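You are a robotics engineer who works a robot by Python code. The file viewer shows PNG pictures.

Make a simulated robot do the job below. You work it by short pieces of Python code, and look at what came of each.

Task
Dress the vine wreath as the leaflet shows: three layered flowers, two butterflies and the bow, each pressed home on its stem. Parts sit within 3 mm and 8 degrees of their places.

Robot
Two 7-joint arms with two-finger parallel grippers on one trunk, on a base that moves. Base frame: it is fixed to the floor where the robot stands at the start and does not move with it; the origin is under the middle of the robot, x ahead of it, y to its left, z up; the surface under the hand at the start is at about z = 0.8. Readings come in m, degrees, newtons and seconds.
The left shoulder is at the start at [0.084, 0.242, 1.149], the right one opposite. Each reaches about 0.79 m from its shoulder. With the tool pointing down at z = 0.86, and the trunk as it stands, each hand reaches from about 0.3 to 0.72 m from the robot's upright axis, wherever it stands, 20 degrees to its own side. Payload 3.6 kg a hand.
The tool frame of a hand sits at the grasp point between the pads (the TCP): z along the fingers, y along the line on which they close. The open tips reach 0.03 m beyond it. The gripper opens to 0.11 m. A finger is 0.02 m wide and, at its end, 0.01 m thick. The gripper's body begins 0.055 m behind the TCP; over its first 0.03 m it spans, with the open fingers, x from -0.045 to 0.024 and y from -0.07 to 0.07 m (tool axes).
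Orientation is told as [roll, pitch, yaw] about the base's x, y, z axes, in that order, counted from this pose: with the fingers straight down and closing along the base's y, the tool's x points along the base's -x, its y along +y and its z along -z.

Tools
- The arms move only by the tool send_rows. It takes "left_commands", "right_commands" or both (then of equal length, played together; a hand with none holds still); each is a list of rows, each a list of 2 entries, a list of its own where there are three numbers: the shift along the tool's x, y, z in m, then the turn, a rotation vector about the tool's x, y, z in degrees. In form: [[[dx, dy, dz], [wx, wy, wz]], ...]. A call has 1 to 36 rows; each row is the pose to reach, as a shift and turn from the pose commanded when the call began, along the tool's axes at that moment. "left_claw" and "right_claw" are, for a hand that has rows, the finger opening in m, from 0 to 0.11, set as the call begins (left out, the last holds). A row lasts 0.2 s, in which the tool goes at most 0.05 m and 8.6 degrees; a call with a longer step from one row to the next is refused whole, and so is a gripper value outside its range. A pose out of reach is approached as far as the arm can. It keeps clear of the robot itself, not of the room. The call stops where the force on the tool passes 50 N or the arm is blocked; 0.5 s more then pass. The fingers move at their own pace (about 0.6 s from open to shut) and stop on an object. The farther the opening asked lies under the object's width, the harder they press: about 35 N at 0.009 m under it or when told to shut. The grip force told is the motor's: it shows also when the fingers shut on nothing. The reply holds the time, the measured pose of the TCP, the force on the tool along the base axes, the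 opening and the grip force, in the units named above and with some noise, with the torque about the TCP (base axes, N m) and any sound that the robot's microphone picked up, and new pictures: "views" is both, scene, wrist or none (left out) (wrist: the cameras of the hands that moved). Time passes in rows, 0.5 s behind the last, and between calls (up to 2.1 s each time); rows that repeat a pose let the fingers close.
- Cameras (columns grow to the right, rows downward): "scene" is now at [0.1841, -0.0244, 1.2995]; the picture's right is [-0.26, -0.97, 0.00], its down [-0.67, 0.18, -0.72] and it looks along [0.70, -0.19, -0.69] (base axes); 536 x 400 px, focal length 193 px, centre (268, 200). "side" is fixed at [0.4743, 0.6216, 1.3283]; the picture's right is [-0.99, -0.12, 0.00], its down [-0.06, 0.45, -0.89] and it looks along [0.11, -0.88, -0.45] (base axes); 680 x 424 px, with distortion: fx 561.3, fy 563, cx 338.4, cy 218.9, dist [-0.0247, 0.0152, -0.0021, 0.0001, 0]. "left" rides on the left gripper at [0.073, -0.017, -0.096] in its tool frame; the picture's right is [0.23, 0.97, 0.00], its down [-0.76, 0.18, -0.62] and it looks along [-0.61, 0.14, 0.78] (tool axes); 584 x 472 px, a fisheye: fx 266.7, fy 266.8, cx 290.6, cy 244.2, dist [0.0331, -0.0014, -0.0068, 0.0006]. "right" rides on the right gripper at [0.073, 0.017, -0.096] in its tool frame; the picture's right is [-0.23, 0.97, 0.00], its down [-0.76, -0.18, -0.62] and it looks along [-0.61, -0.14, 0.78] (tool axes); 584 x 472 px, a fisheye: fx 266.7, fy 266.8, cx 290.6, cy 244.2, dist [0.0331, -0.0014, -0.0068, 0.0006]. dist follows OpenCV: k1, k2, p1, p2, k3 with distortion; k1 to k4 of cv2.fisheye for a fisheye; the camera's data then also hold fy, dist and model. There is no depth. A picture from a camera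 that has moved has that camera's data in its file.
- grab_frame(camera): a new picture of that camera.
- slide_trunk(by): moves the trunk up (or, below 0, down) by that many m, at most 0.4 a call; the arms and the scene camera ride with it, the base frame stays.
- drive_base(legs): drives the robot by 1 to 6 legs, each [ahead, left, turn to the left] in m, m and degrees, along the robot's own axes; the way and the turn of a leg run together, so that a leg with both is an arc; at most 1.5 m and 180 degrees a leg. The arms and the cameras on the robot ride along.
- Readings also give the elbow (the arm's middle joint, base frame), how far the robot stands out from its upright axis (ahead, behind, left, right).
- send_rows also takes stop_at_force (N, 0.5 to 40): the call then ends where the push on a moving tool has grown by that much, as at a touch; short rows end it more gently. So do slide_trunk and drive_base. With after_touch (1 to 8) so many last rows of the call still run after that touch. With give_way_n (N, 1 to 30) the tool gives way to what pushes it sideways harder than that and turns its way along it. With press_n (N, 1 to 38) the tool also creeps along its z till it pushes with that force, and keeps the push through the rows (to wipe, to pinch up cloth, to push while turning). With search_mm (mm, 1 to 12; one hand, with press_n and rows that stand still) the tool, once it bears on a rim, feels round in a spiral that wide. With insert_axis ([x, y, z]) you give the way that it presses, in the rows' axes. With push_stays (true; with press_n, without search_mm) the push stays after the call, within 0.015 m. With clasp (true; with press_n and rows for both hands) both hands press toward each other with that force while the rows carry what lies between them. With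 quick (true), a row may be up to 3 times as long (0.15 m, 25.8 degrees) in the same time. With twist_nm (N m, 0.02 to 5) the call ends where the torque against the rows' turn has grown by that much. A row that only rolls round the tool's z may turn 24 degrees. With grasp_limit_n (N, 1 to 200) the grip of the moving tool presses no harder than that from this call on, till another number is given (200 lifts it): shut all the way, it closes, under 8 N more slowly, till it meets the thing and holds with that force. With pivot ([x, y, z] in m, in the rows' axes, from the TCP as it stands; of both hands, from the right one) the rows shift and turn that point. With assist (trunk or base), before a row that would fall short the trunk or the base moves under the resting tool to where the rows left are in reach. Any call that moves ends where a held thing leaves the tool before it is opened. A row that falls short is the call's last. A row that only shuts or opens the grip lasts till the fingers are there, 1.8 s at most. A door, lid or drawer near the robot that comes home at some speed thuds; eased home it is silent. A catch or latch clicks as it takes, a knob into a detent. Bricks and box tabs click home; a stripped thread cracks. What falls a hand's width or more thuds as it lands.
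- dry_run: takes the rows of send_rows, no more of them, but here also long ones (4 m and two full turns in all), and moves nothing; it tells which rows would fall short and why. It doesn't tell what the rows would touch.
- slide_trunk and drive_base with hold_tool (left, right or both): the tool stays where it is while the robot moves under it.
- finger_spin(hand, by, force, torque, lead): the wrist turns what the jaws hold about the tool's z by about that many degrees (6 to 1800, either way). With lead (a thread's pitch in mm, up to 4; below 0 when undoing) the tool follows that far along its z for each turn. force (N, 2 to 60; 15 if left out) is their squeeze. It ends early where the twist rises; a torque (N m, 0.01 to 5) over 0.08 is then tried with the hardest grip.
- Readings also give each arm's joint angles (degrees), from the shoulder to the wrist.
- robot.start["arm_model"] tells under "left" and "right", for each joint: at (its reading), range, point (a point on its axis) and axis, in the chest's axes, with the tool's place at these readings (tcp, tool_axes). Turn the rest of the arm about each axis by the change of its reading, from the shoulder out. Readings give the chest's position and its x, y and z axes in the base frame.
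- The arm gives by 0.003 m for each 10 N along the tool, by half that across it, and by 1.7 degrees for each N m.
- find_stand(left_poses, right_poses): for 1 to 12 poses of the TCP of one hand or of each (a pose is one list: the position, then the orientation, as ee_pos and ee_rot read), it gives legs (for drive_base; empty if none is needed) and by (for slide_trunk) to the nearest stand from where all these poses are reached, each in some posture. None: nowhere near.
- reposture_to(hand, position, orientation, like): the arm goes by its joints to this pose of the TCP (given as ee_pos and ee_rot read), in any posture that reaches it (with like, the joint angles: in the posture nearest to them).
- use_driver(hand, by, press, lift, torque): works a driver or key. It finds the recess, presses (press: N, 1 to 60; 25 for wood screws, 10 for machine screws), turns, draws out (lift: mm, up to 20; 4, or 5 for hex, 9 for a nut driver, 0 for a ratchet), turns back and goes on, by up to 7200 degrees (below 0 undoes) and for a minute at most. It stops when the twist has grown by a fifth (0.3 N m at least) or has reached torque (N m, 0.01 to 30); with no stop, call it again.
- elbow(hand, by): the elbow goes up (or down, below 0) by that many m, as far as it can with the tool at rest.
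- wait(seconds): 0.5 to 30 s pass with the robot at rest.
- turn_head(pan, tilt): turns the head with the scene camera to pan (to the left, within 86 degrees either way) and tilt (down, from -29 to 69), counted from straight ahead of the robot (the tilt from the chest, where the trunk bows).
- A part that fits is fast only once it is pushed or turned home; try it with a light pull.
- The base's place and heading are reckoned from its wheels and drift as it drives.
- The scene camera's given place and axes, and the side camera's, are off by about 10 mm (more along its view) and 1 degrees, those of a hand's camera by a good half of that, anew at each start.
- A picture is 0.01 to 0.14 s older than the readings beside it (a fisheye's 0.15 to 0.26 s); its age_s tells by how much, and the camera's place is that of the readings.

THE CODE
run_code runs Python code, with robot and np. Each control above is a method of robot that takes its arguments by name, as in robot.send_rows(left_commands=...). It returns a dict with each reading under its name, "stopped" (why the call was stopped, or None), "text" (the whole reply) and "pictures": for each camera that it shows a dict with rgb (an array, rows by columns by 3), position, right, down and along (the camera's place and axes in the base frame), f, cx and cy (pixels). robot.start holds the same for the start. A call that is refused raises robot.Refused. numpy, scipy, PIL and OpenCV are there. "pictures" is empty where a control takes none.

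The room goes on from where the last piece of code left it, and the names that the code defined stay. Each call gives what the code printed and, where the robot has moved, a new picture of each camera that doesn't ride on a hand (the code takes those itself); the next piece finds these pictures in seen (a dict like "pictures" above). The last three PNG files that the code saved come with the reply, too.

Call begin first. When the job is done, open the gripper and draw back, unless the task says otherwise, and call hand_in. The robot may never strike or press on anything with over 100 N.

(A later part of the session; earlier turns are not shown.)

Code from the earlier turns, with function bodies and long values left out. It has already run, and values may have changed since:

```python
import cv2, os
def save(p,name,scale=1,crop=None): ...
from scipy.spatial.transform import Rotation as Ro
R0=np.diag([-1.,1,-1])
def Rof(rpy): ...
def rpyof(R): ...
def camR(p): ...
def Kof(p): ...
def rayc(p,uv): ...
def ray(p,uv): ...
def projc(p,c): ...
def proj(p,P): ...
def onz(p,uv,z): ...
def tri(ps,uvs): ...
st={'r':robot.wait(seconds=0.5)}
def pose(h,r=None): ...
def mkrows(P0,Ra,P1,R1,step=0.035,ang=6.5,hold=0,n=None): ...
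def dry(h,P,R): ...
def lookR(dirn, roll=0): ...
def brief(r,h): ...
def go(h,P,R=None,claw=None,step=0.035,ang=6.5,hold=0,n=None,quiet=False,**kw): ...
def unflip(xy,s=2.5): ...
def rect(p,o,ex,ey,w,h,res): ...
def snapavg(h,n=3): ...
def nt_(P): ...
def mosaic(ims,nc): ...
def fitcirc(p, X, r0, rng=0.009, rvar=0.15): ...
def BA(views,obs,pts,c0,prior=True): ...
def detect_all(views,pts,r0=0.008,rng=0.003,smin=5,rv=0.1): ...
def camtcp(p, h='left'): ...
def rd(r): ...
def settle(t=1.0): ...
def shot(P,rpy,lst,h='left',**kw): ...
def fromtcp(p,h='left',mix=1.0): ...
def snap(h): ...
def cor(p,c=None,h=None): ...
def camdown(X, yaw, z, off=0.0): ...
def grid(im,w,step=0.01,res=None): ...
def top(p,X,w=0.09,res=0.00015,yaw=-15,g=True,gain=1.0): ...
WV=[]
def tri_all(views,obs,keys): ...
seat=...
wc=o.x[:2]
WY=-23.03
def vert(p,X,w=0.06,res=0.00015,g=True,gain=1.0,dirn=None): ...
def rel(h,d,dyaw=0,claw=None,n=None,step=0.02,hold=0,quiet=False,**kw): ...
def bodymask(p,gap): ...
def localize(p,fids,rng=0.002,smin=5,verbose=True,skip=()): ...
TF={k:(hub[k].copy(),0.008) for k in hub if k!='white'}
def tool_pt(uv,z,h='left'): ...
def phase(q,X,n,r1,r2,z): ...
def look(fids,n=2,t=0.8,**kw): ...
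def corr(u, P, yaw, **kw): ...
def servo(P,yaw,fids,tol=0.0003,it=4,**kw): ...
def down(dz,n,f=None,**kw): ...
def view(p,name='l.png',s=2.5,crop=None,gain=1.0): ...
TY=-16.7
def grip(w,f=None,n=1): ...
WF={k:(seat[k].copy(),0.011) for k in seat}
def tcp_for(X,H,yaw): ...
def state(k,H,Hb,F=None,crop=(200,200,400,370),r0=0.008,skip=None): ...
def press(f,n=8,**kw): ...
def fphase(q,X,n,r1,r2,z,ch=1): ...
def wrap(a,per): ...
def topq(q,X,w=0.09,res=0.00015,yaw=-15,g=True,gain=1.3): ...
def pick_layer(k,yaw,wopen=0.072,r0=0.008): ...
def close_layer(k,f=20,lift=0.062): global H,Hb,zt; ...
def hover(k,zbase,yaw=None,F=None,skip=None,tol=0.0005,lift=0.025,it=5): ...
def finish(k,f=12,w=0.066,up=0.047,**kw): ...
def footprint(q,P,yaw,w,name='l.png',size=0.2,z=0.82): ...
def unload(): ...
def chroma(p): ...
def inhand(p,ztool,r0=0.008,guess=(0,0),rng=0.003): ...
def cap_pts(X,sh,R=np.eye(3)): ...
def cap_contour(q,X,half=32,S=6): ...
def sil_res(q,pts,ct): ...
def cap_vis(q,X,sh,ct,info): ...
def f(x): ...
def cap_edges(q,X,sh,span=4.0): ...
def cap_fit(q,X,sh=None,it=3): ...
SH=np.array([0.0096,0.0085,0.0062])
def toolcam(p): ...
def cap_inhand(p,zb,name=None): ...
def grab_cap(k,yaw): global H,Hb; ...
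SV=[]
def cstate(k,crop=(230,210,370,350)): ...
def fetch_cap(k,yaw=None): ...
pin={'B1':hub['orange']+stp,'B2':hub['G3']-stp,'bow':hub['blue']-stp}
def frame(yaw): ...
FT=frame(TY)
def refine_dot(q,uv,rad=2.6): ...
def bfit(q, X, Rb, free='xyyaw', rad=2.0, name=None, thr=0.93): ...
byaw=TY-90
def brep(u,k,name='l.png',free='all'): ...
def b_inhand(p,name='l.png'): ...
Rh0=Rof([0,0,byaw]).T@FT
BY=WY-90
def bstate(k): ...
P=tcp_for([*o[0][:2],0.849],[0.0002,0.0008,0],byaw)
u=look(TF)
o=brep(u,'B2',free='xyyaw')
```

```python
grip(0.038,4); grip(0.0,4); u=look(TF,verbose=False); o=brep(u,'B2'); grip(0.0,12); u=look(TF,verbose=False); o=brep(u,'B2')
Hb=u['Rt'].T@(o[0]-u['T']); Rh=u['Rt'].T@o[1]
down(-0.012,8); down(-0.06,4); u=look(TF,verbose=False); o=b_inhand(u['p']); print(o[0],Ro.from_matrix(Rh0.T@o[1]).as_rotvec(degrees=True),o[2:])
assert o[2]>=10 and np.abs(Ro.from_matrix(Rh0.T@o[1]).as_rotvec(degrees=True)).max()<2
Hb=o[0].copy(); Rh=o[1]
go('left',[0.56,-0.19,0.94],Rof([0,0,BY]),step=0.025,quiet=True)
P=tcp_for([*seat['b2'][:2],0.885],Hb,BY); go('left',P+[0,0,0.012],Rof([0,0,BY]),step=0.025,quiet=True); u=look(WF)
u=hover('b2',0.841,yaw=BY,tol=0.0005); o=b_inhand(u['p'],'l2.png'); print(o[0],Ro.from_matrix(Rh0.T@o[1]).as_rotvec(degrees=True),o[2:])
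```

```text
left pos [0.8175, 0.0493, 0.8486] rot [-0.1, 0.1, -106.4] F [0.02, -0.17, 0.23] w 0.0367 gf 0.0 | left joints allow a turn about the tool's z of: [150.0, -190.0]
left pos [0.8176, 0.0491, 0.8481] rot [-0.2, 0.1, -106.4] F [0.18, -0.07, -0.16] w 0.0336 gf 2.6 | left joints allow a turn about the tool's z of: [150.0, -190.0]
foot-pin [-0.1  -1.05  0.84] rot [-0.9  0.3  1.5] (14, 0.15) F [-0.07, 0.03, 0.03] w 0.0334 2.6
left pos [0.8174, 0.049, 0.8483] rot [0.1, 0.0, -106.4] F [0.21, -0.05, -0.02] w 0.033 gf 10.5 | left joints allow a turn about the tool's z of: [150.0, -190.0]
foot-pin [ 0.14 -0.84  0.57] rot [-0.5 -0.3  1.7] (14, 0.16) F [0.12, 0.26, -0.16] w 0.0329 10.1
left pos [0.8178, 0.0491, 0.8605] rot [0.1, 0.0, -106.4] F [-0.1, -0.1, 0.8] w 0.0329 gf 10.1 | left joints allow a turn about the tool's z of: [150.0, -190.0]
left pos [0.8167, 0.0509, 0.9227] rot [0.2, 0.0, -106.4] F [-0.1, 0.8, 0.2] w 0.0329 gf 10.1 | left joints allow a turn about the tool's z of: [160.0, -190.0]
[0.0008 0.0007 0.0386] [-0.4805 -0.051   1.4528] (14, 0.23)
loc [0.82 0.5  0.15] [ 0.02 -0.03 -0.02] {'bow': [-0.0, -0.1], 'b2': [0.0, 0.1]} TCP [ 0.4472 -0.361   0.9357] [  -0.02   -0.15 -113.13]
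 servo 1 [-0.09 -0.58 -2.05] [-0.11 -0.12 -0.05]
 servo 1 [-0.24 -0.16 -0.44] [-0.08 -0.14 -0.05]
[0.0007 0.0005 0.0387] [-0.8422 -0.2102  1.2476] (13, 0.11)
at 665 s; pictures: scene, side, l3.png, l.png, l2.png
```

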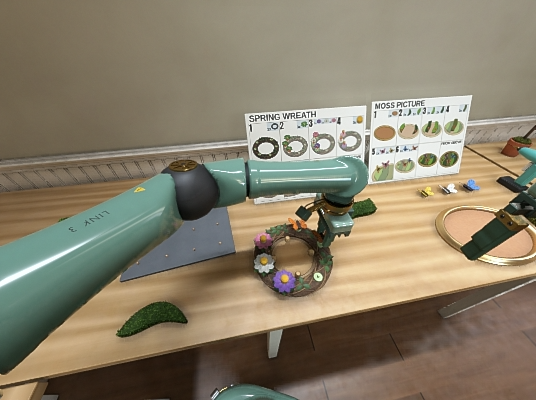

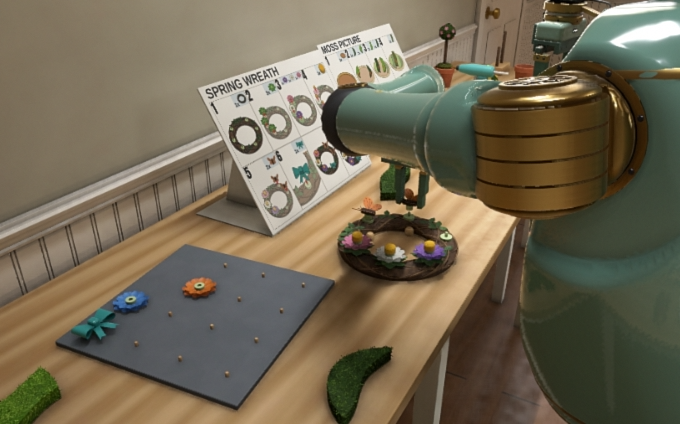

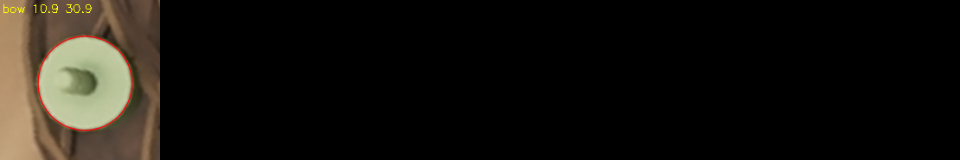

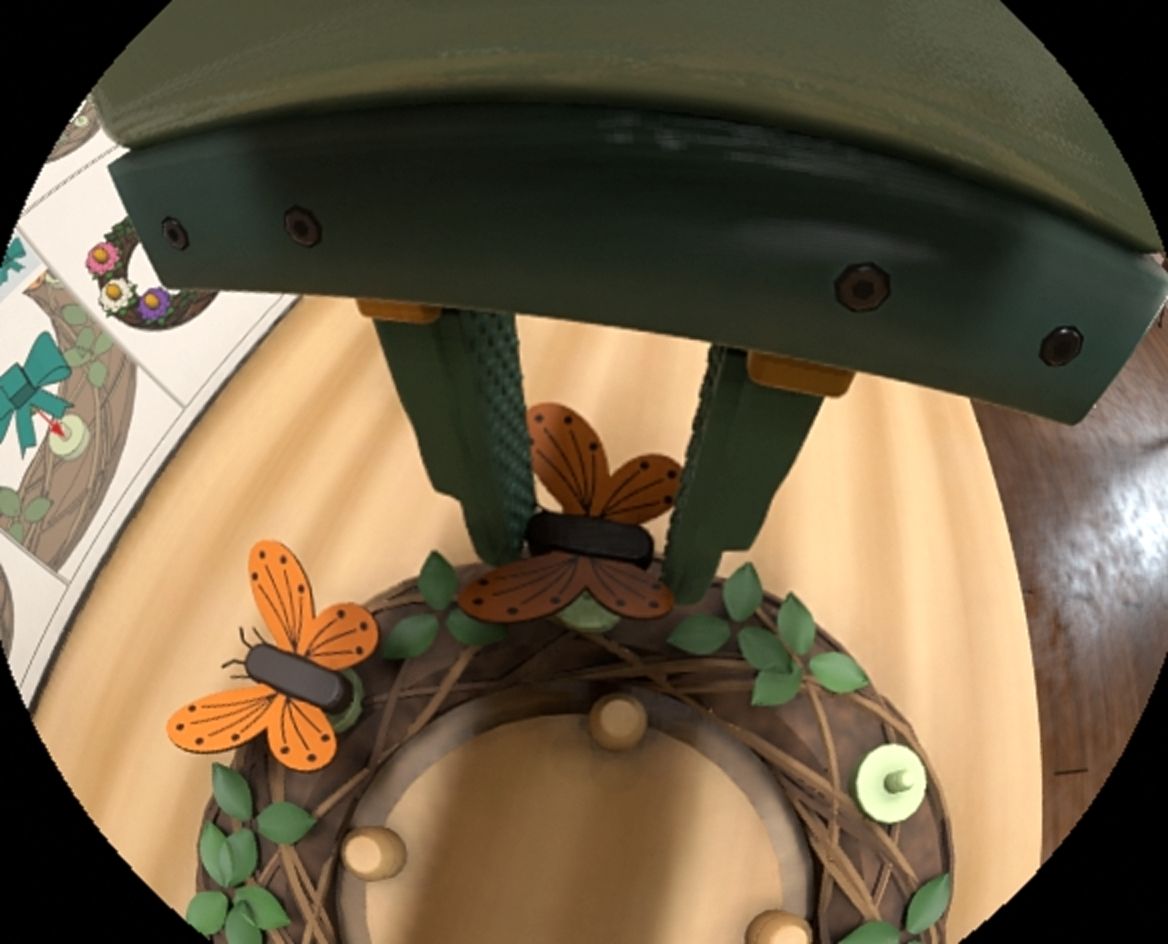

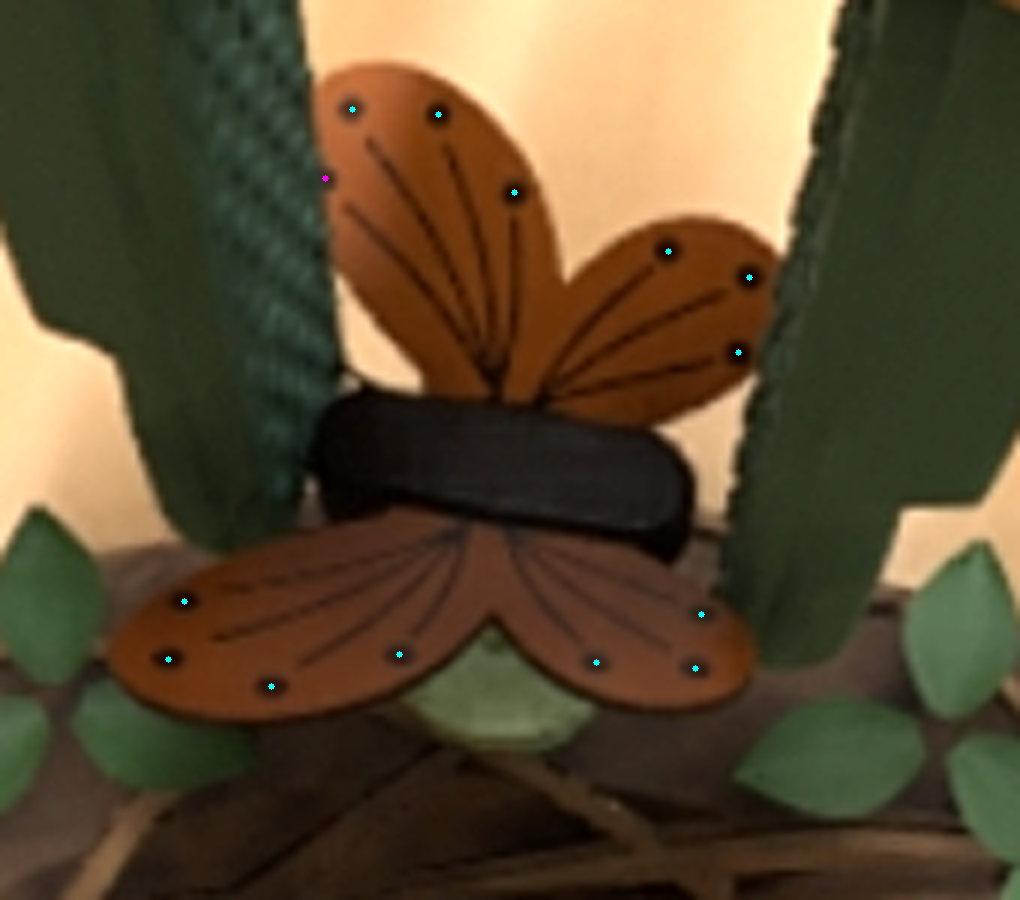

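```python
Hb=o[0].copy(); Rh=o[1]
P=tcp_for([*seat['b2'][:2],0.841],Hb,BY-1.3); u=servo(P,BY-1.3,WF,tol=0.0005,it=5,skip=('b2',))
r=down(0.018,21,f=3.5); u=bstate('b2')
```

```text
servo 1 [-0.06 -0.1  -0.35] [-0.08 -0.14  1.25]
 servo 1 [-0.37  0.04  1.26] [-0.16  0.24  0.5 ]
 servo 1 [ 0.49 -0.33 -0.35] [0.43 0.06 0.01]
 servo 1 [-0.05  0.22 -0.63] [-0.23 -0.23  0.01]
left pos [0.4462, -0.3626, 0.8653] rot [0.1, -0.2, -114.4] F [-0.1, 0.4, -0.4] w 0.0329 gf 10.5 STOPPED: stopped in row 20 (left hand): the force on the tool changed by as much as was asked; the commanded pose now lies on the row's line, as far along as the tool got | left joints allow a turn about the tool's z of: [200.0, -170.0] ; heard: snap ; stopped in row 20 (left hand): the force on the tool changed by as much as was asked; the commanded pose now lies on the row's line, as far along as the tool got
loc [-0.33  0.63  0.28] [ 0.02  0.01 -0.01] {'bow': [-0.0, -0.0]} TCP [ 0.4463 -0.3614  0.8653] [   0.07   -0.23 -114.34]
foot - seat (mm) [-0.5  -0.05 -0.62] rot [-0.6 -0.1 -0.1] inhand [ 0.77  0.56 38.66] (13, 0.1) F [-0.58, -0.76, 0.64] w 0.0329
at 675 s; pictures: scene, side, l.png
```

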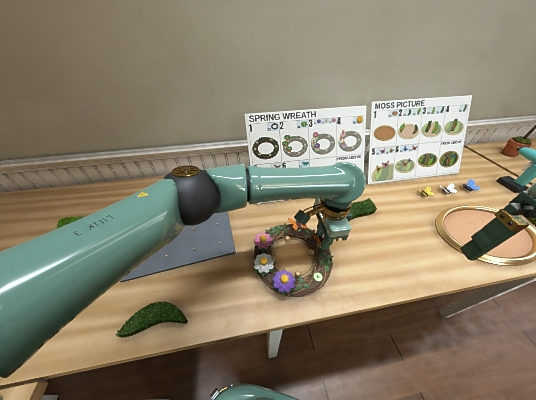

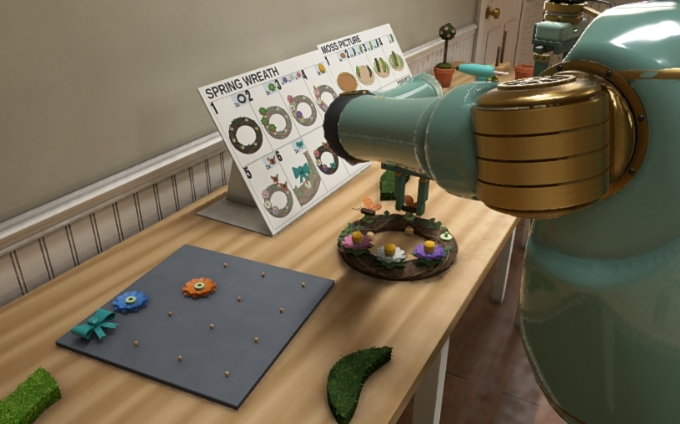

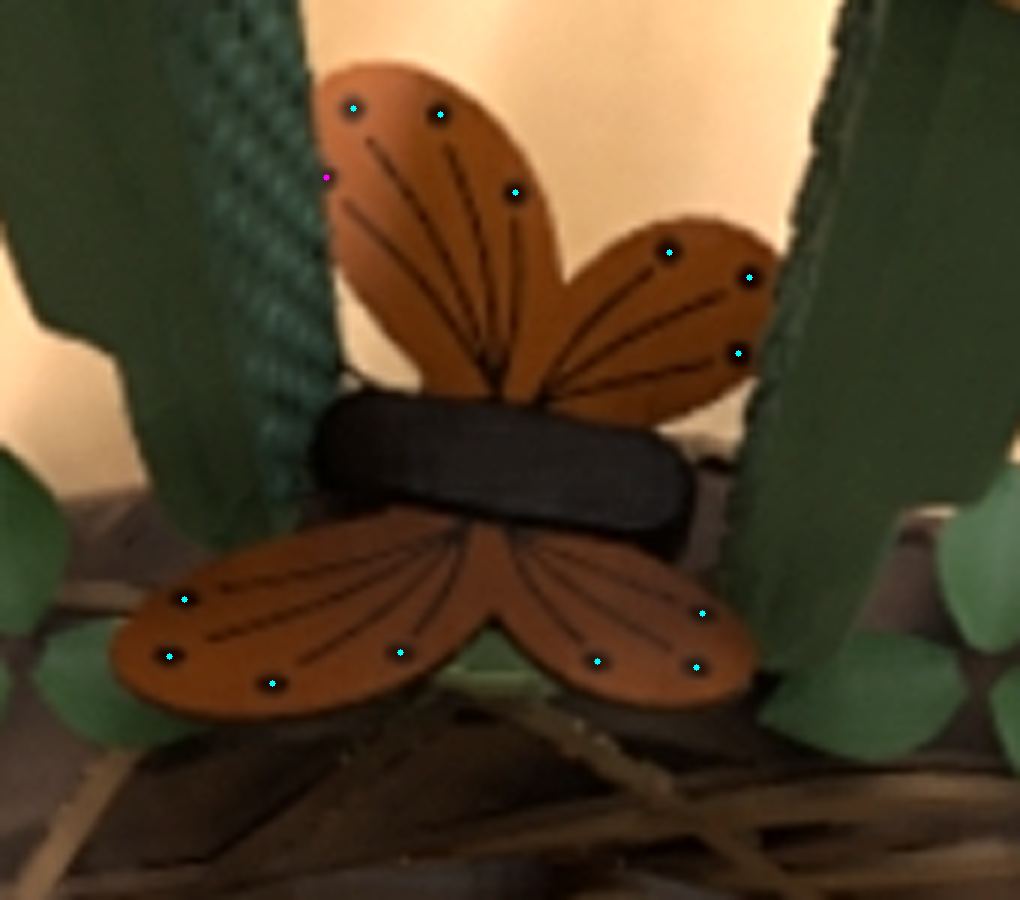

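```python
r=press(6,9); u=bstate('b2'); unload(); grip(0.05,n=2); down(-0.065,5); WF.pop('b2')
go('left',camdown(wc,-110,0.94,0.06),Rof([0,0,-110]),claw=0.11,quiet=True); W2=look(WF)
go('left',camdown(wc,WY,0.94,0.07),Rof([0,0,WY]),quiet=True); W3=look(WF); view(W3['p'],'l2.png',s=2)
go('left',[0.70,-0.08,0.94],Rof([0,0,TY]),quiet=True)
OV=[]
for P_,o_ in [(camdown(pin['bow'],TY,0.885,0.01),[0,0,TY]),(camdown(pin['bow'],TY,0.885,0.08),[0,0,TY]),(camdown(pin['bow'],TY-90,0.885,0.07),[0,0,TY-90]),(camdown(pin['bow'],TY+50,0.885,0.07),[0,0,TY+50])]:
    r=go('left',P_,Rof(o_),quiet=True); 
    if 'out of reach' in r['text']: print(brief(r,'left'))
    u=look(TF); OV.append(u)
save(mosaic([topq(q,pin['bow']+[0,0,0.016],w=0.09,res=0.00015,yaw=TY,gain=1.6) for q in OV],2),'l.png')
```

```text
left pos [0.4463, -0.3623, 0.8643] rot [0.1, -0.2, -114.4] F [-0.54, 1.38, 5.67] w 0.0329 gf 10.0 | left joints allow a turn about the tool's z of: [200.0, -170.0]
loc [-0.41  0.78  0.35] [ 0.02  0.02 -0.01] {'bow': [-0.0, -0.0]} TCP [ 0.4463 -0.3614  0.8652] [  -0.04   -0.2  -114.35]
foot - seat (mm) [-0.36 -0.   -0.57] rot [-0.1  0.1 -0. ] inhand [ 0.88  0.74 38.47] (13, 0.1) F [-0.73, 1.58, 5.84] w 0.0329
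after unload [-0.84, 1.49, 2.43]
after unload [-0.6, 0.93, 1.57]
left pos [0.4464, -0.3612, 0.8648] rot [0.0, -0.3, -114.8] F [-0.21, 0.31, 0.51] w 0.0498 gf 0.1 | left joints allow a turn about the tool's z of: [200.0, -170.0]
left pos [0.4475, -0.3618, 0.9291] rot [0.1, -0.3, -114.8] F [0.5, 0.2, 0.2] w 0.0498 gf 0.0 | left joints allow a turn about the tool's z of: [210.0, -170.0]
loc [-0.98  0.92  0.17] [ 0.03  0.04 -0.03] {'bow': [-0.1, -0.1]} TCP [ 0.4769 -0.2806  0.9414] [  -0.37    0.47 -110.07]
loc [ 0.7   0.68 -0.19] [ 0.03 -0.03  0.  ] {'bow': [0.1, 0.0]} TCP [ 0.4632 -0.2599  0.9396] [ -0.06  -0.05 -22.65]
loc [ 0.32 -0.21  0.08] [-0.01 -0.01  0.01] {'blue': [-0.0, 0.0]} TCP [0.9406 0.0238 0.8881] [  0.19  -0.27 -16.48]
loc [-0.    0.17 -0.16] [ 0.01 -0.   -0.  ] {'orange': [0.0, -0.0]} TCP [0.8788 0.0431 0.883 ] [ -0.05   0.07 -16.61]
loc [ 1.02 -0.08 -0.16] [ 0.   -0.03  0.03] {'blue': [0.1, -0.0]} TCP [0.9057 0.0347 0.8844] [  -0.1    -0.02 -106.81]
loc [ 0.06 -0.42  0.1 ] [-0.01 -0.   -0.  ] {'blue': [-0.0, -0.0]} TCP [0.8782 0.0327 0.884 ] [ 0.19 -0.33 33.31]
at 706 s; pictures: scene, side, l2.png, l.png
```

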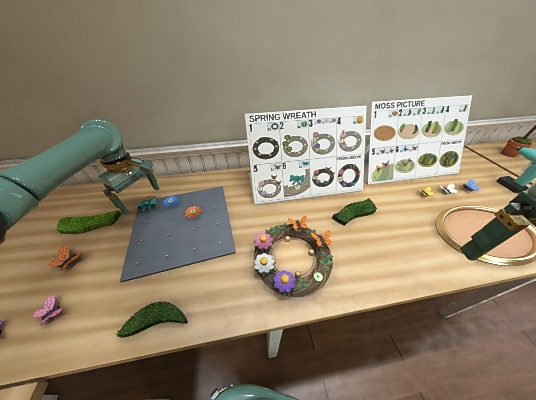

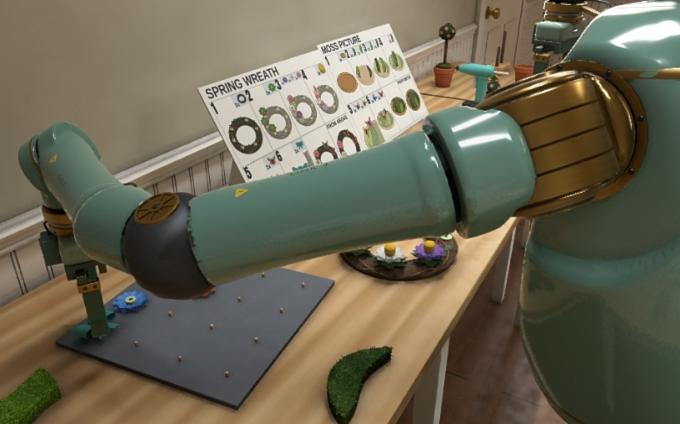

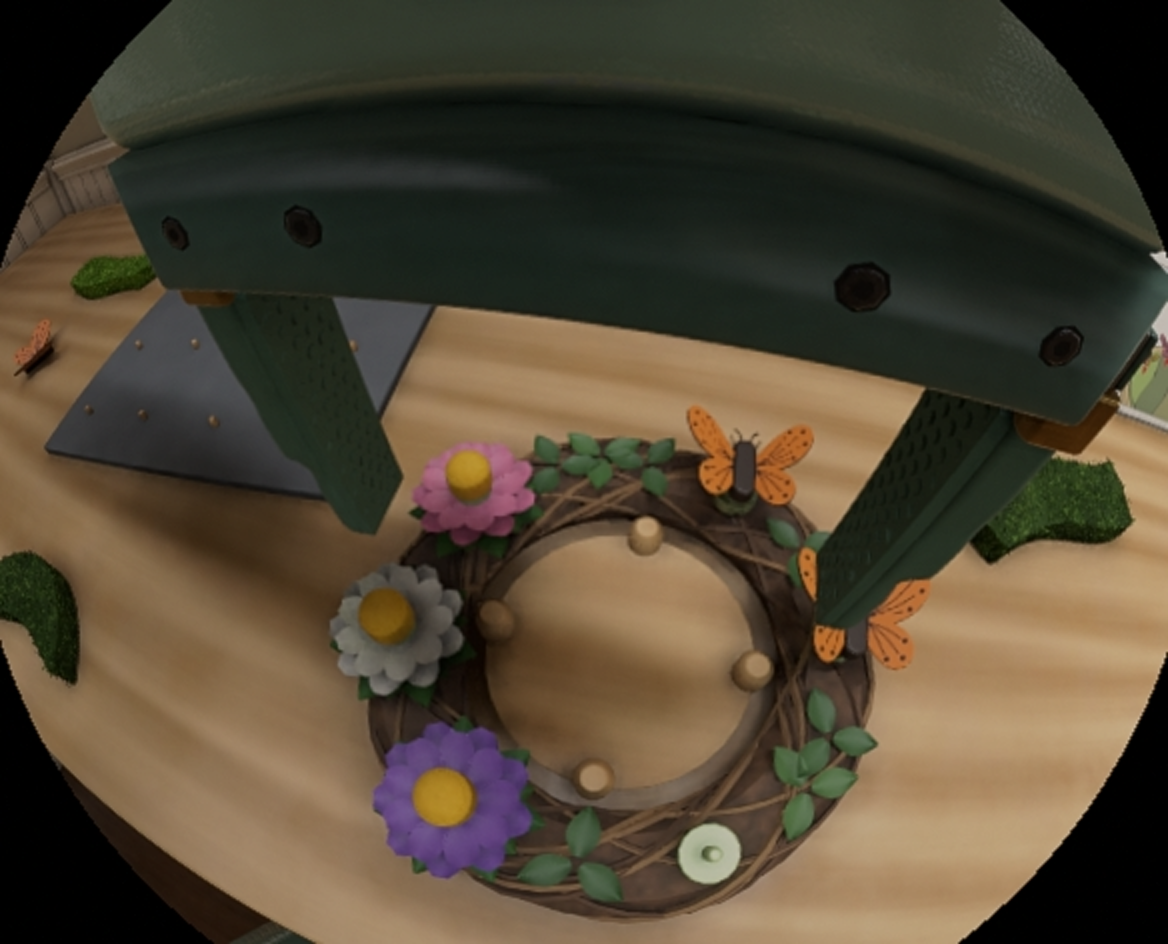

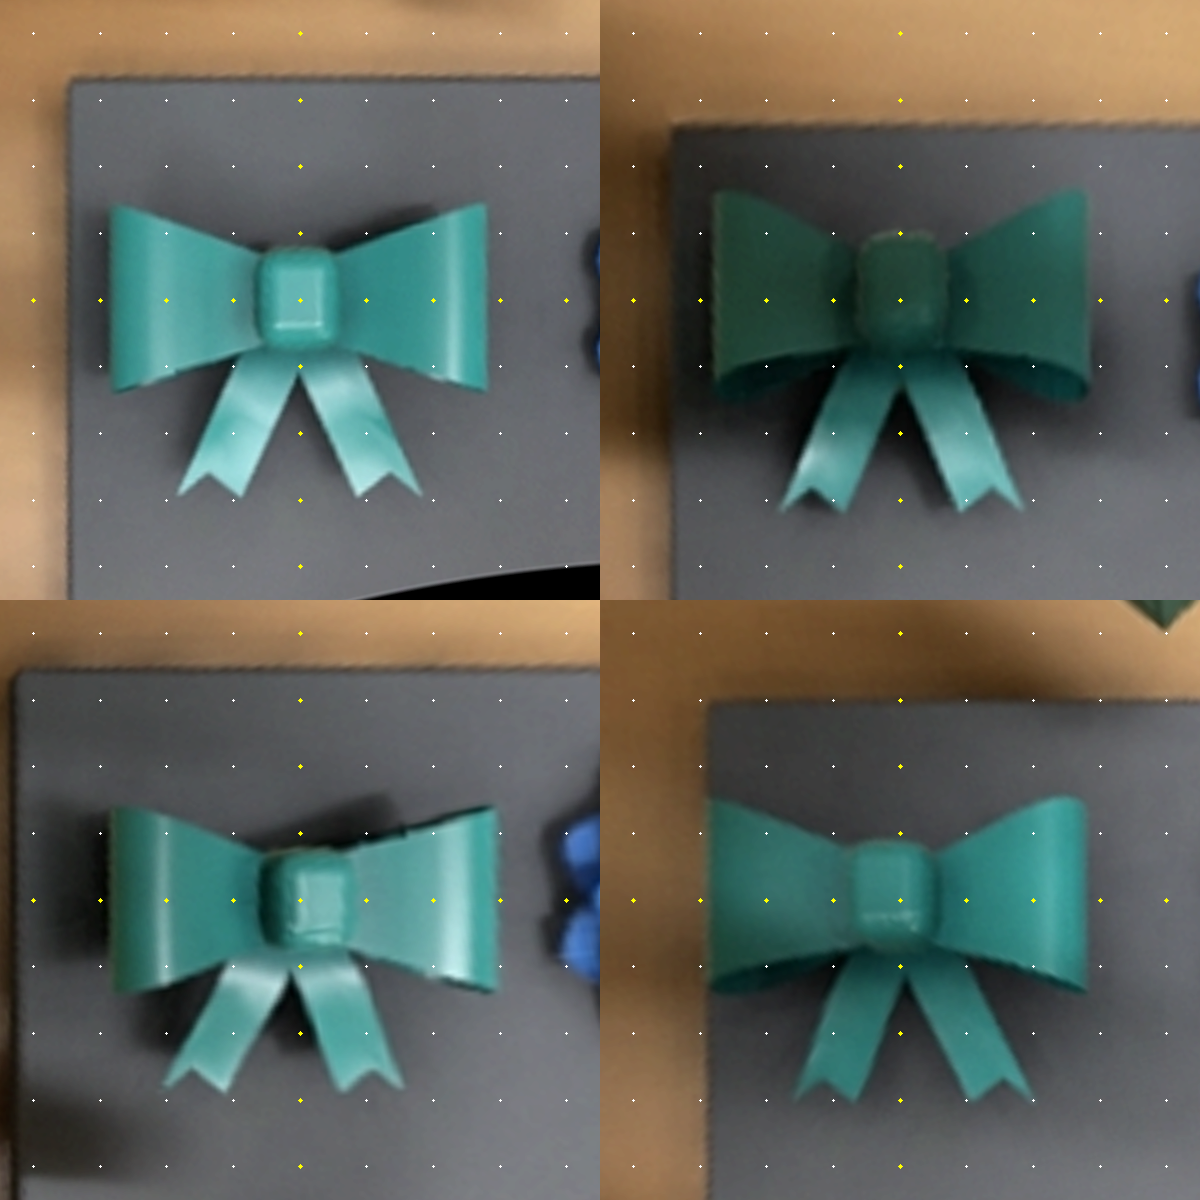

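```python
kp=[[(177,497),(242,498),(358,498),(423,496),(213,474),(387,474)],[(779,513),(843,514),(960,514),(1025,512),(815,492),(989,491)],[(162,1088),(226,1094),(340,1092),(405,1088),(194,1067),(373,1066)],[(794,1102),(855,1104),(972,1104),(1033,1102),(829,1079),(1000,1079)]]
KP=[]
for j in range(6):
    uvs=[]
    for i,q in enumerate(OV):
        x,y=kp[i][j]; x-=600*(i%2); y-=600*(i//2)
        uvs.append(proj(q,pin['bow']+[0,0,0.016]+FT@np.array([(x-299.5)*0.00015,-(y-299.5)*0.00015,0]))[0])
    X,e=tri(OV,uvs); KP.append(FT.T@(X-pin['bow'])); print((KP[-1]*1e3).round(2),np.abs(e).max())
KP=np.array(KP)
P=tcp_for([*pin['bow'][:2],0.8485],[0,-0.0005,0],TY)
go('left',P+[0,0,0.04],Rof([0,0,TY]),claw=0.07,quiet=True); settle(0.6); go('left',P+[0,0,0.02],Rof([0,0,TY]),quiet=True); u=look(TF)
corr(u,P,TY,stop_at_force=3); u=look(TF); print(brief(st['r'],'left'))
def bowview(u,X,Fm,name='l.png',z=0.011):
    im=np.clip(rect(u,X+Fm[:,2]*z,Fm[:,0],Fm[:,1],0.09,0.09,0.00009)*1.9,0,255).astype(np.uint8)
    for k in KP:
        d=u['position']-(X+Fm@k); Y=X+Fm@k+d*((z-k[2])/(d@Fm[:,2])); c=Fm.T@(Y-X)
        cv2.circle(im,(int(round(499.5+c[0]/0.00009)),int(round(499.5-c[1]/0.00009))),3,(255,0,0),-1)
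    save(grid(im,0.09),name)
bowview(u,pin['bow'],FT); view(u['p'],'l2.png',s=2,gain=1.3)
```

```text
[-18.82 -29.93  10.03] 0.8
[ -8.88 -30.34  10.66] 0.3
[  9.21 -30.25  10.14] 0.4
[ 19.15 -29.87  10.5 ] 0.7
[-13.42 -26.47   9.54] 0.5
[ 13.79 -26.44  10.57] 0.8
loc [ 0.4  -1.9  -1.66] [ 0.01 -0.06 -0.03] {'orange': [0.4, 0.1], 'blue': [-0.3, -0.0]} TCP [0.8918 0.0269 0.8665] [ -0.14  -0.26 -16.35]
loc [ 0.52  0.75 -0.27] [ 0.02 -0.01  0.01] {'blue': [0.1, 0.0]} TCP [0.8908 0.0288 0.8498] [  0.04   0.32 -16.72]
left pos [0.8898, 0.0276, 0.8498] rot [0.0, 0.3, -16.8] F [-0.05, -0.13, 0.41] w 0.07 gf 0.0
at 712 s; pictures: scene, side, l.png, l2.png
```

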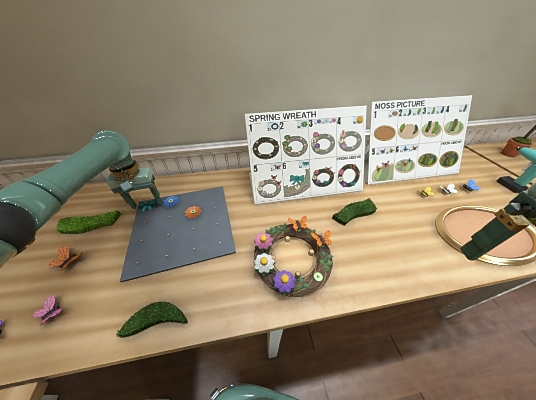

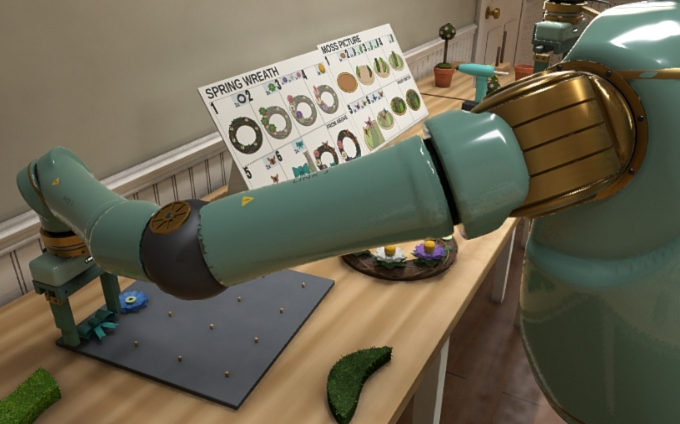

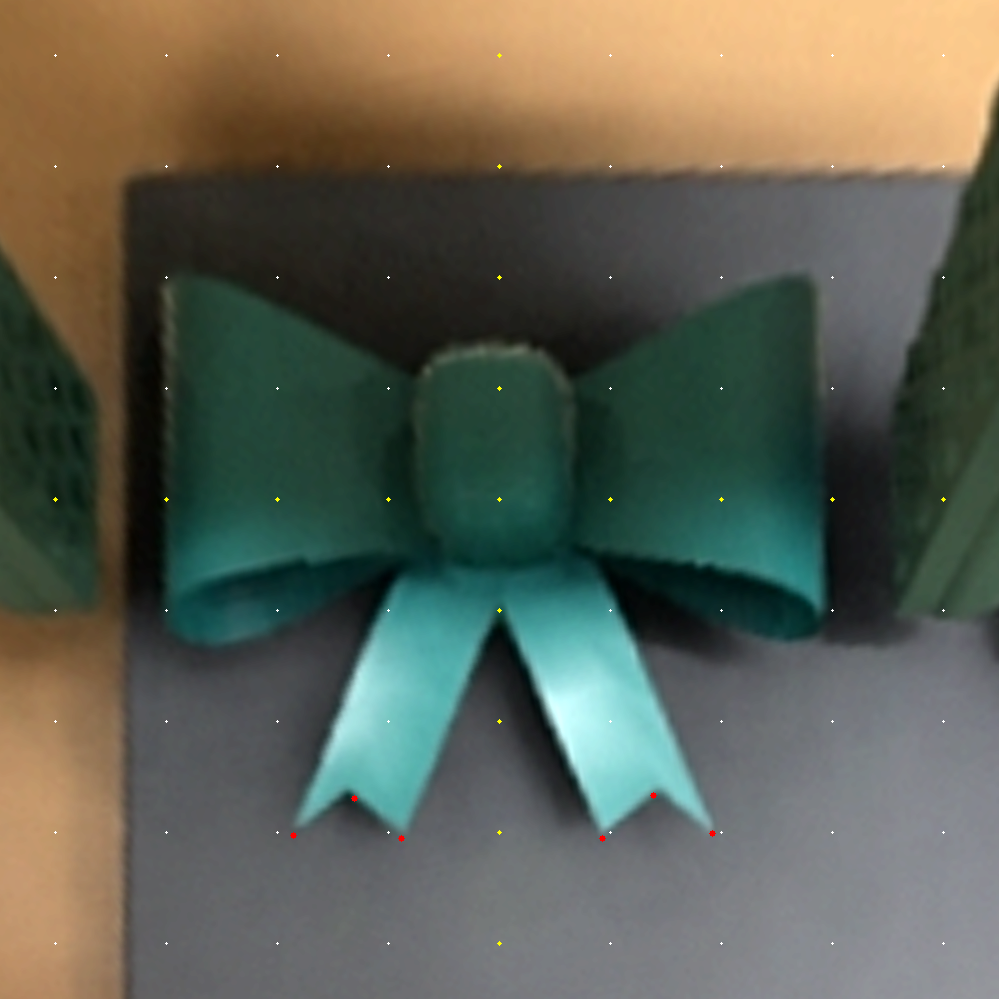

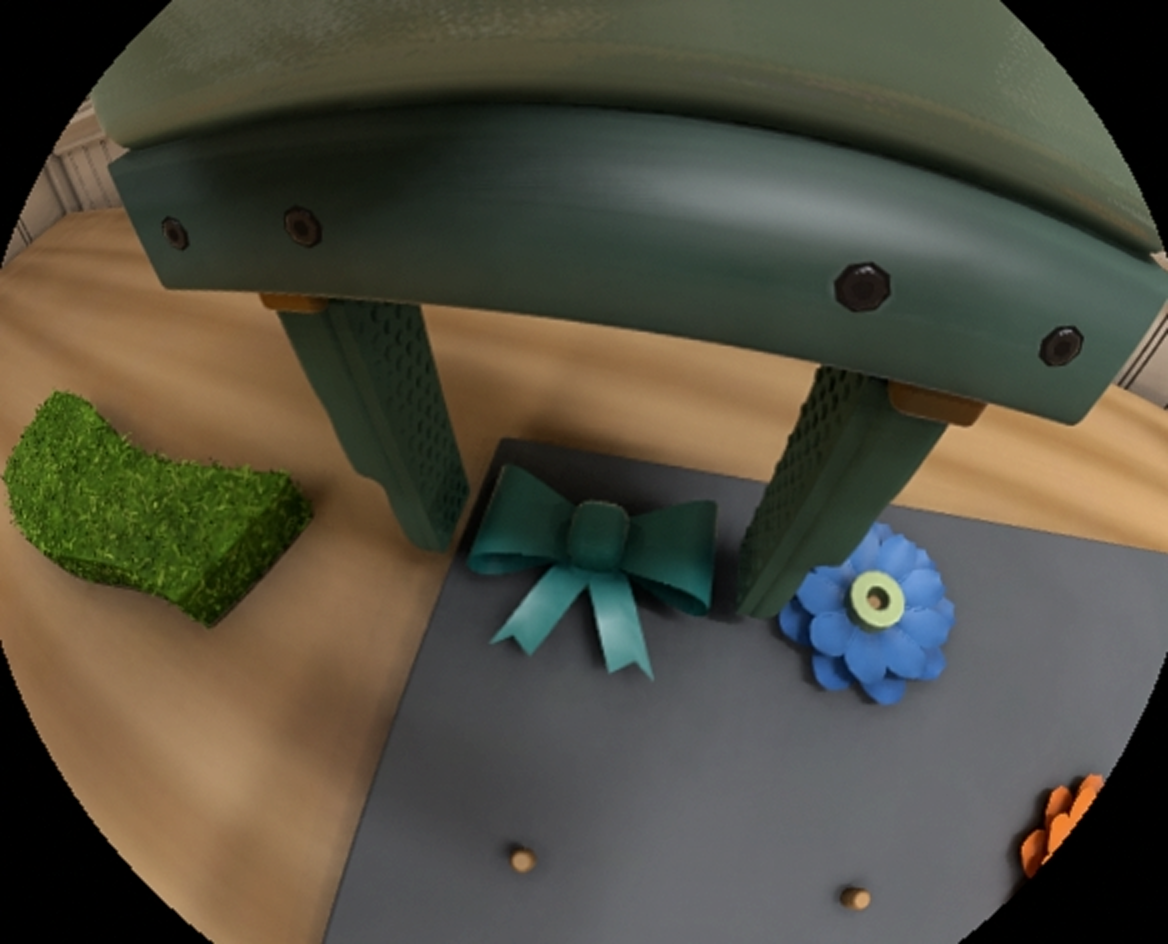

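```python
grip(0.0,4); u=look(TF); bowview(u,pin['bow'],FT,'l2.png'); grip(0.0,12); u=look(TF); print(brief(st['r'],'left'))
Hb=u['Rt'].T@(pin['bow']-u['T']); Rh=u['Rt'].T@FT; print(Hb,Rh); ubow=u
down(-0.012,8); down(-0.055,4); u=look(TF); bowview(toolcam(u['p']),R0@Hb,R0@Rh)
```

```text
left pos [0.8892, 0.0275, 0.8503] rot [0.0, 0.6, -16.7] F [-0.07, -0.13, -0.05] w 0.0556 gf 5.2 | left joints allow a turn about the tool's z of: [230.0, -110.0]
loc [ 0.58  0.52 -0.14] [ 0.02 -0.01  0.01] {'blue': [0.0, 0.0]} TCP [0.8902 0.0292 0.8508] [  0.09   0.54 -16.75]
left pos [0.8896, 0.0276, 0.8502] rot [0.1, 0.6, -16.7] F [0.24, -0.1, 0.83] w 0.0551 gf 9.4 | left joints allow a turn about the tool's z of: [230.0, -110.0]
loc [ 0.58  0.47 -0.11] [ 0.01 -0.01  0.01] {'blue': [0.0, 0.0]} TCP [0.8905 0.029  0.8508] [  0.17   0.55 -16.75]
left pos [0.8896, 0.0275, 0.8502] rot [0.1, 0.6, -16.7] F [-0.3, 0.15, 1.23] w 0.0551 gf 9.6
[-0.0012 -0.0009  0.0417] [[-0.0008 -1.      0.0096]
 [-1.      0.0009  0.003 ]
 [-0.003  -0.0096 -0.9999]]
left pos [0.8898, 0.0299, 0.8613] rot [0.0, 0.6, -16.7] F [0.0, 0.1, -0.4] w 0.0551 gf 9.8 | left joints allow a turn about the tool's z of: [230.0, -110.0]
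left pos [0.8895, 0.0286, 0.9169] rot [0.1, 0.5, -16.7] F [1.0, 1.0, -0.3] w 0.0551 gf 9.3 | left joints allow a turn about the tool's z of: [240.0, -110.0]
loc [0.07 0.22 0.84] [-0.01 -0.   -0.02] {'orange': [-0.0, -0.2], 'blue': [0.0, 0.2]} TCP [0.8905 0.0286 0.9176] [  0.09   0.49 -16.75]
at 719 s; pictures: scene, side, l2.png, l.png
```

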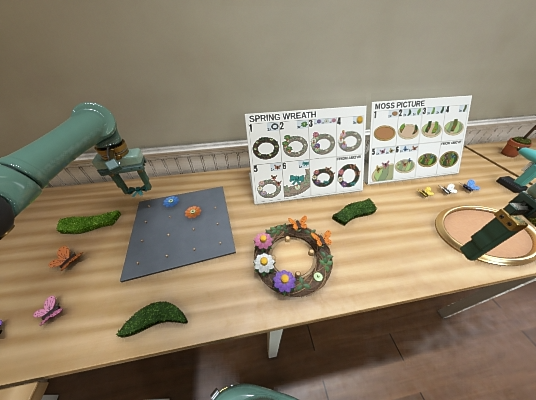

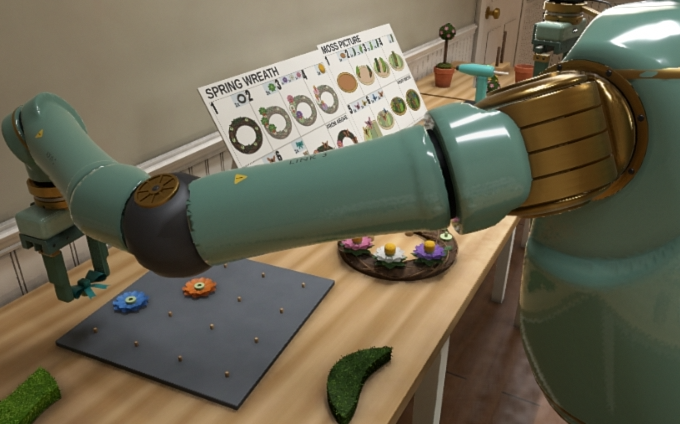

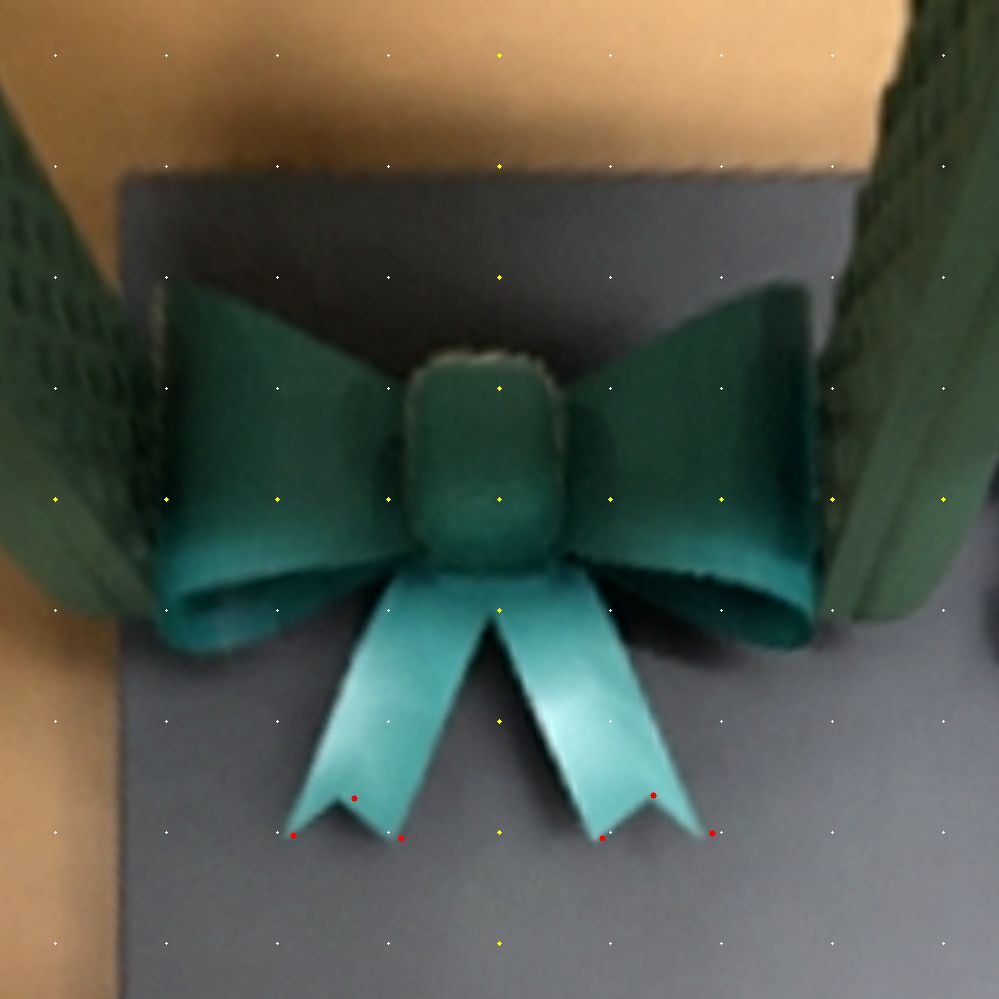

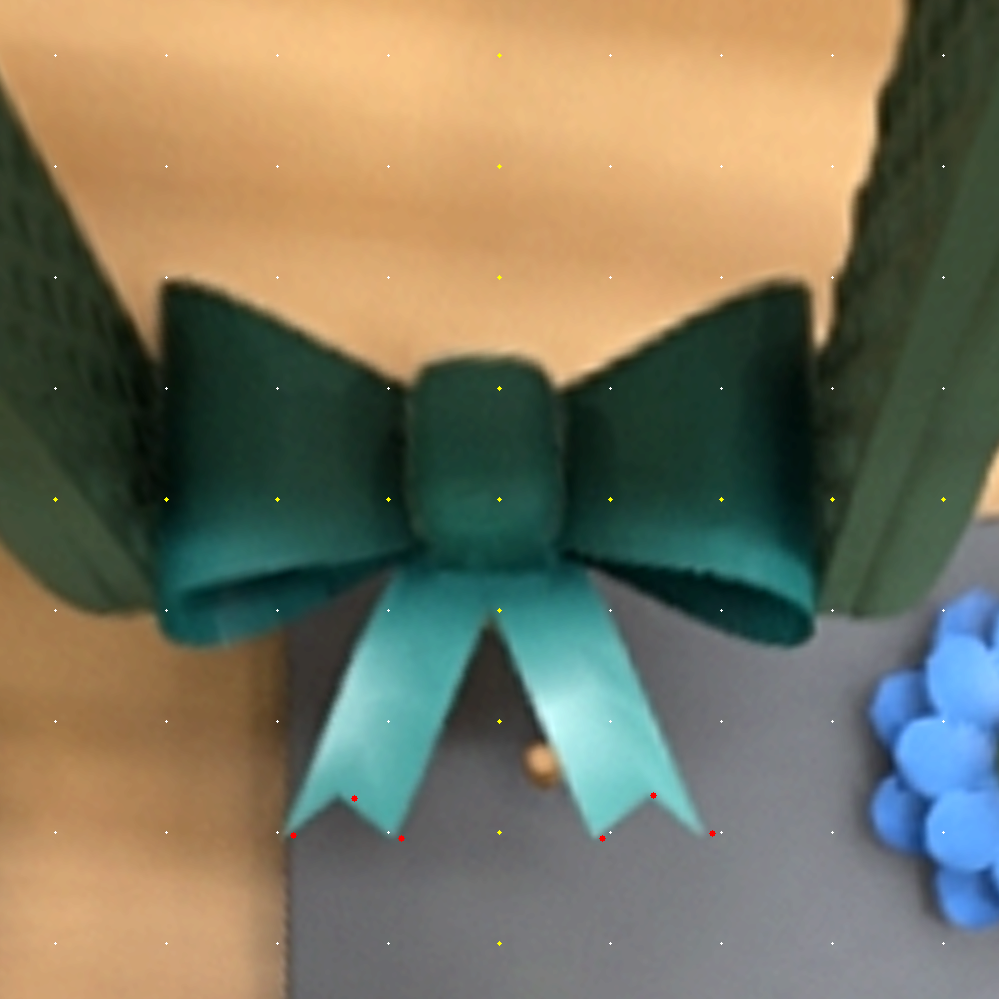

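```python
Hb=np.array([-0.00135,-0.0004,0.0417])
FW=frame(WY)
peg={f'p{a}':np.r_[wc,0.826]+FW@np.array([0.0545*np.cos(np.radians(a)),0.0545*np.sin(np.radians(a)),0]) for a in(0,90,180,270)}
PV=[localize(p,{k:(seat[k],0.011) for k in seat},verbose=False) for p in WV]+SV
ims=[];ob={}
for it in range(2):
    ims=[];ob={}
    for i,q in enumerate(PV):
        for k in peg:
            Y,r_,s_,vis=fitcirc(q,peg[k],0.0047,0.003 if it==0 else 0.0012,0.1); cv2.putText(vis,f'{r_*1e3:.1f} {s_:.1f}',(2,12),0,0.4,(255,255,0),1); ims.append(cv2.resize(vis,(140,140)))
            if s_>4: ob[i,k]=proj(q,Y)[0]
    for k in peg:
        ii=[i for i,kk in ob if kk==k]
        for _ in range(3):
            X,e=tri([PV[i] for i in ii],[ob[i,k] for i in ii]); n_=np.linalg.norm(e,axis=1)
            if n_.max()<0.6: break
            ii.pop(int(n_.argmax()))
        peg[k]=X; print(k,X,ii,n_.round(1))
save(mosaic(ims,8),'l4.png')
```

```text
p0 [ 0.4457 -0.3264  0.8207] [0, 1, 2, 3, 4] [0.2 0.3 0.5 0.1 0.5]
p90 [ 0.5182 -0.2974  0.8199] [0, 1, 2, 3, 4] [0.3 0.2 0.1 0.4 0.2]
p180 [ 0.4881 -0.2253  0.8236] [1, 2, 4, 5] [0.6 0.2 0.5 0.2 0.4]
p270 [ 0.4166 -0.2541  0.8208] [0, 1, 2, 3, 4] [0.1 0.2 0.4 0.4 0.2]
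p0 [ 0.4458 -0.3264  0.8208] [0, 1, 2, 3, 4] [0.2 0.3 0.4 0.3 0.4]
p90 [ 0.5183 -0.2974  0.82  ] [0, 1, 2, 3, 4] [0.3 0.1 0.2 0.4 0.2]
p180 [ 0.4881 -0.2253  0.8236] [1, 2, 4, 5] [0.6 0.2 0.5 0.1 0.4]
p270 [ 0.4166 -0.2541  0.8209] [0, 1, 2, 3, 4] [0.1 0.2 0.4 0.4 0.2]
at 719 s; pictures: l4.png
```

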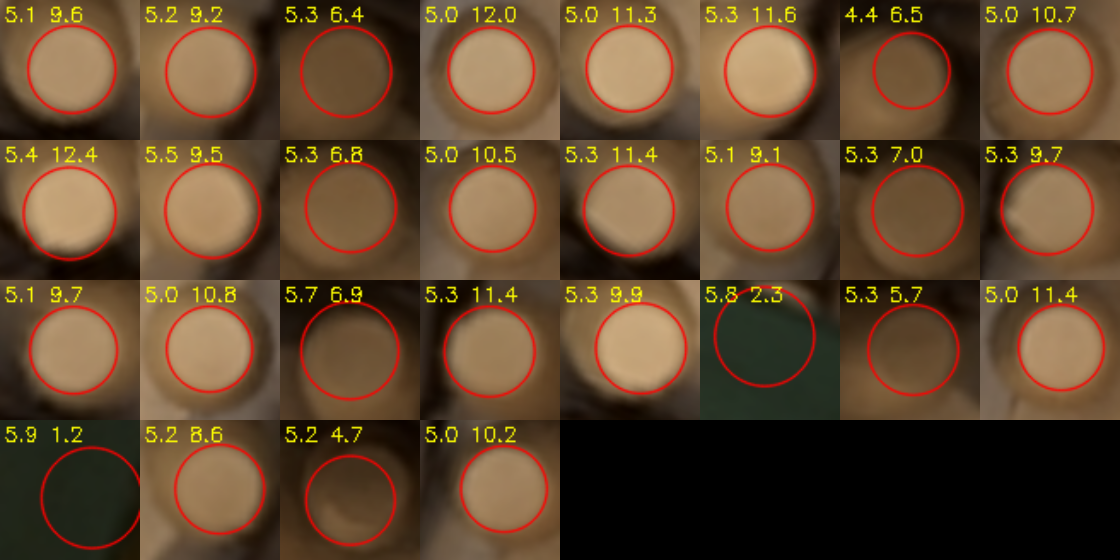

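```python
go('left',[0.60,-0.12,0.94],Rof([0,0,WY]),step=0.025,quiet=True)
P=tcp_for([*seat['bow'][:2],0.841],Hb,WY)
go('left',P+FW[:,1]*0.035+[0,0,0.055],Rof([0,0,WY]),step=0.025,quiet=True); settle(0.6)
go('left',P+FW[:,1]*0.035+[0,0,0.028],Rof([0,0,WY]),quiet=True); u=look(WF)
pc=np.r_[seat['purple'][:2],0.8453]; Xc,ct,info,m,s=cap_fit(u,pc); print('purple cap - its stem',(Xc-pc)*1e3,m,s)
view(u['p'],s=2,gain=1.2); save(cap_vis(u,Xc,SH,ct,info),'l2.png')
```

```text
loc [0.25 2.24 0.03] [ 0.05 -0.01  0.01] {'bow': [0.1, 0.0]} TCP [ 0.4135 -0.2984  0.9105] [  0.13  -0.17 -23.14]
purple cap - its stem [0.0042 0.5967 0.    ] 0.3067144696724853 0.3067144696724853
at 727 s; pictures: scene, side, l.png, l2.png
```

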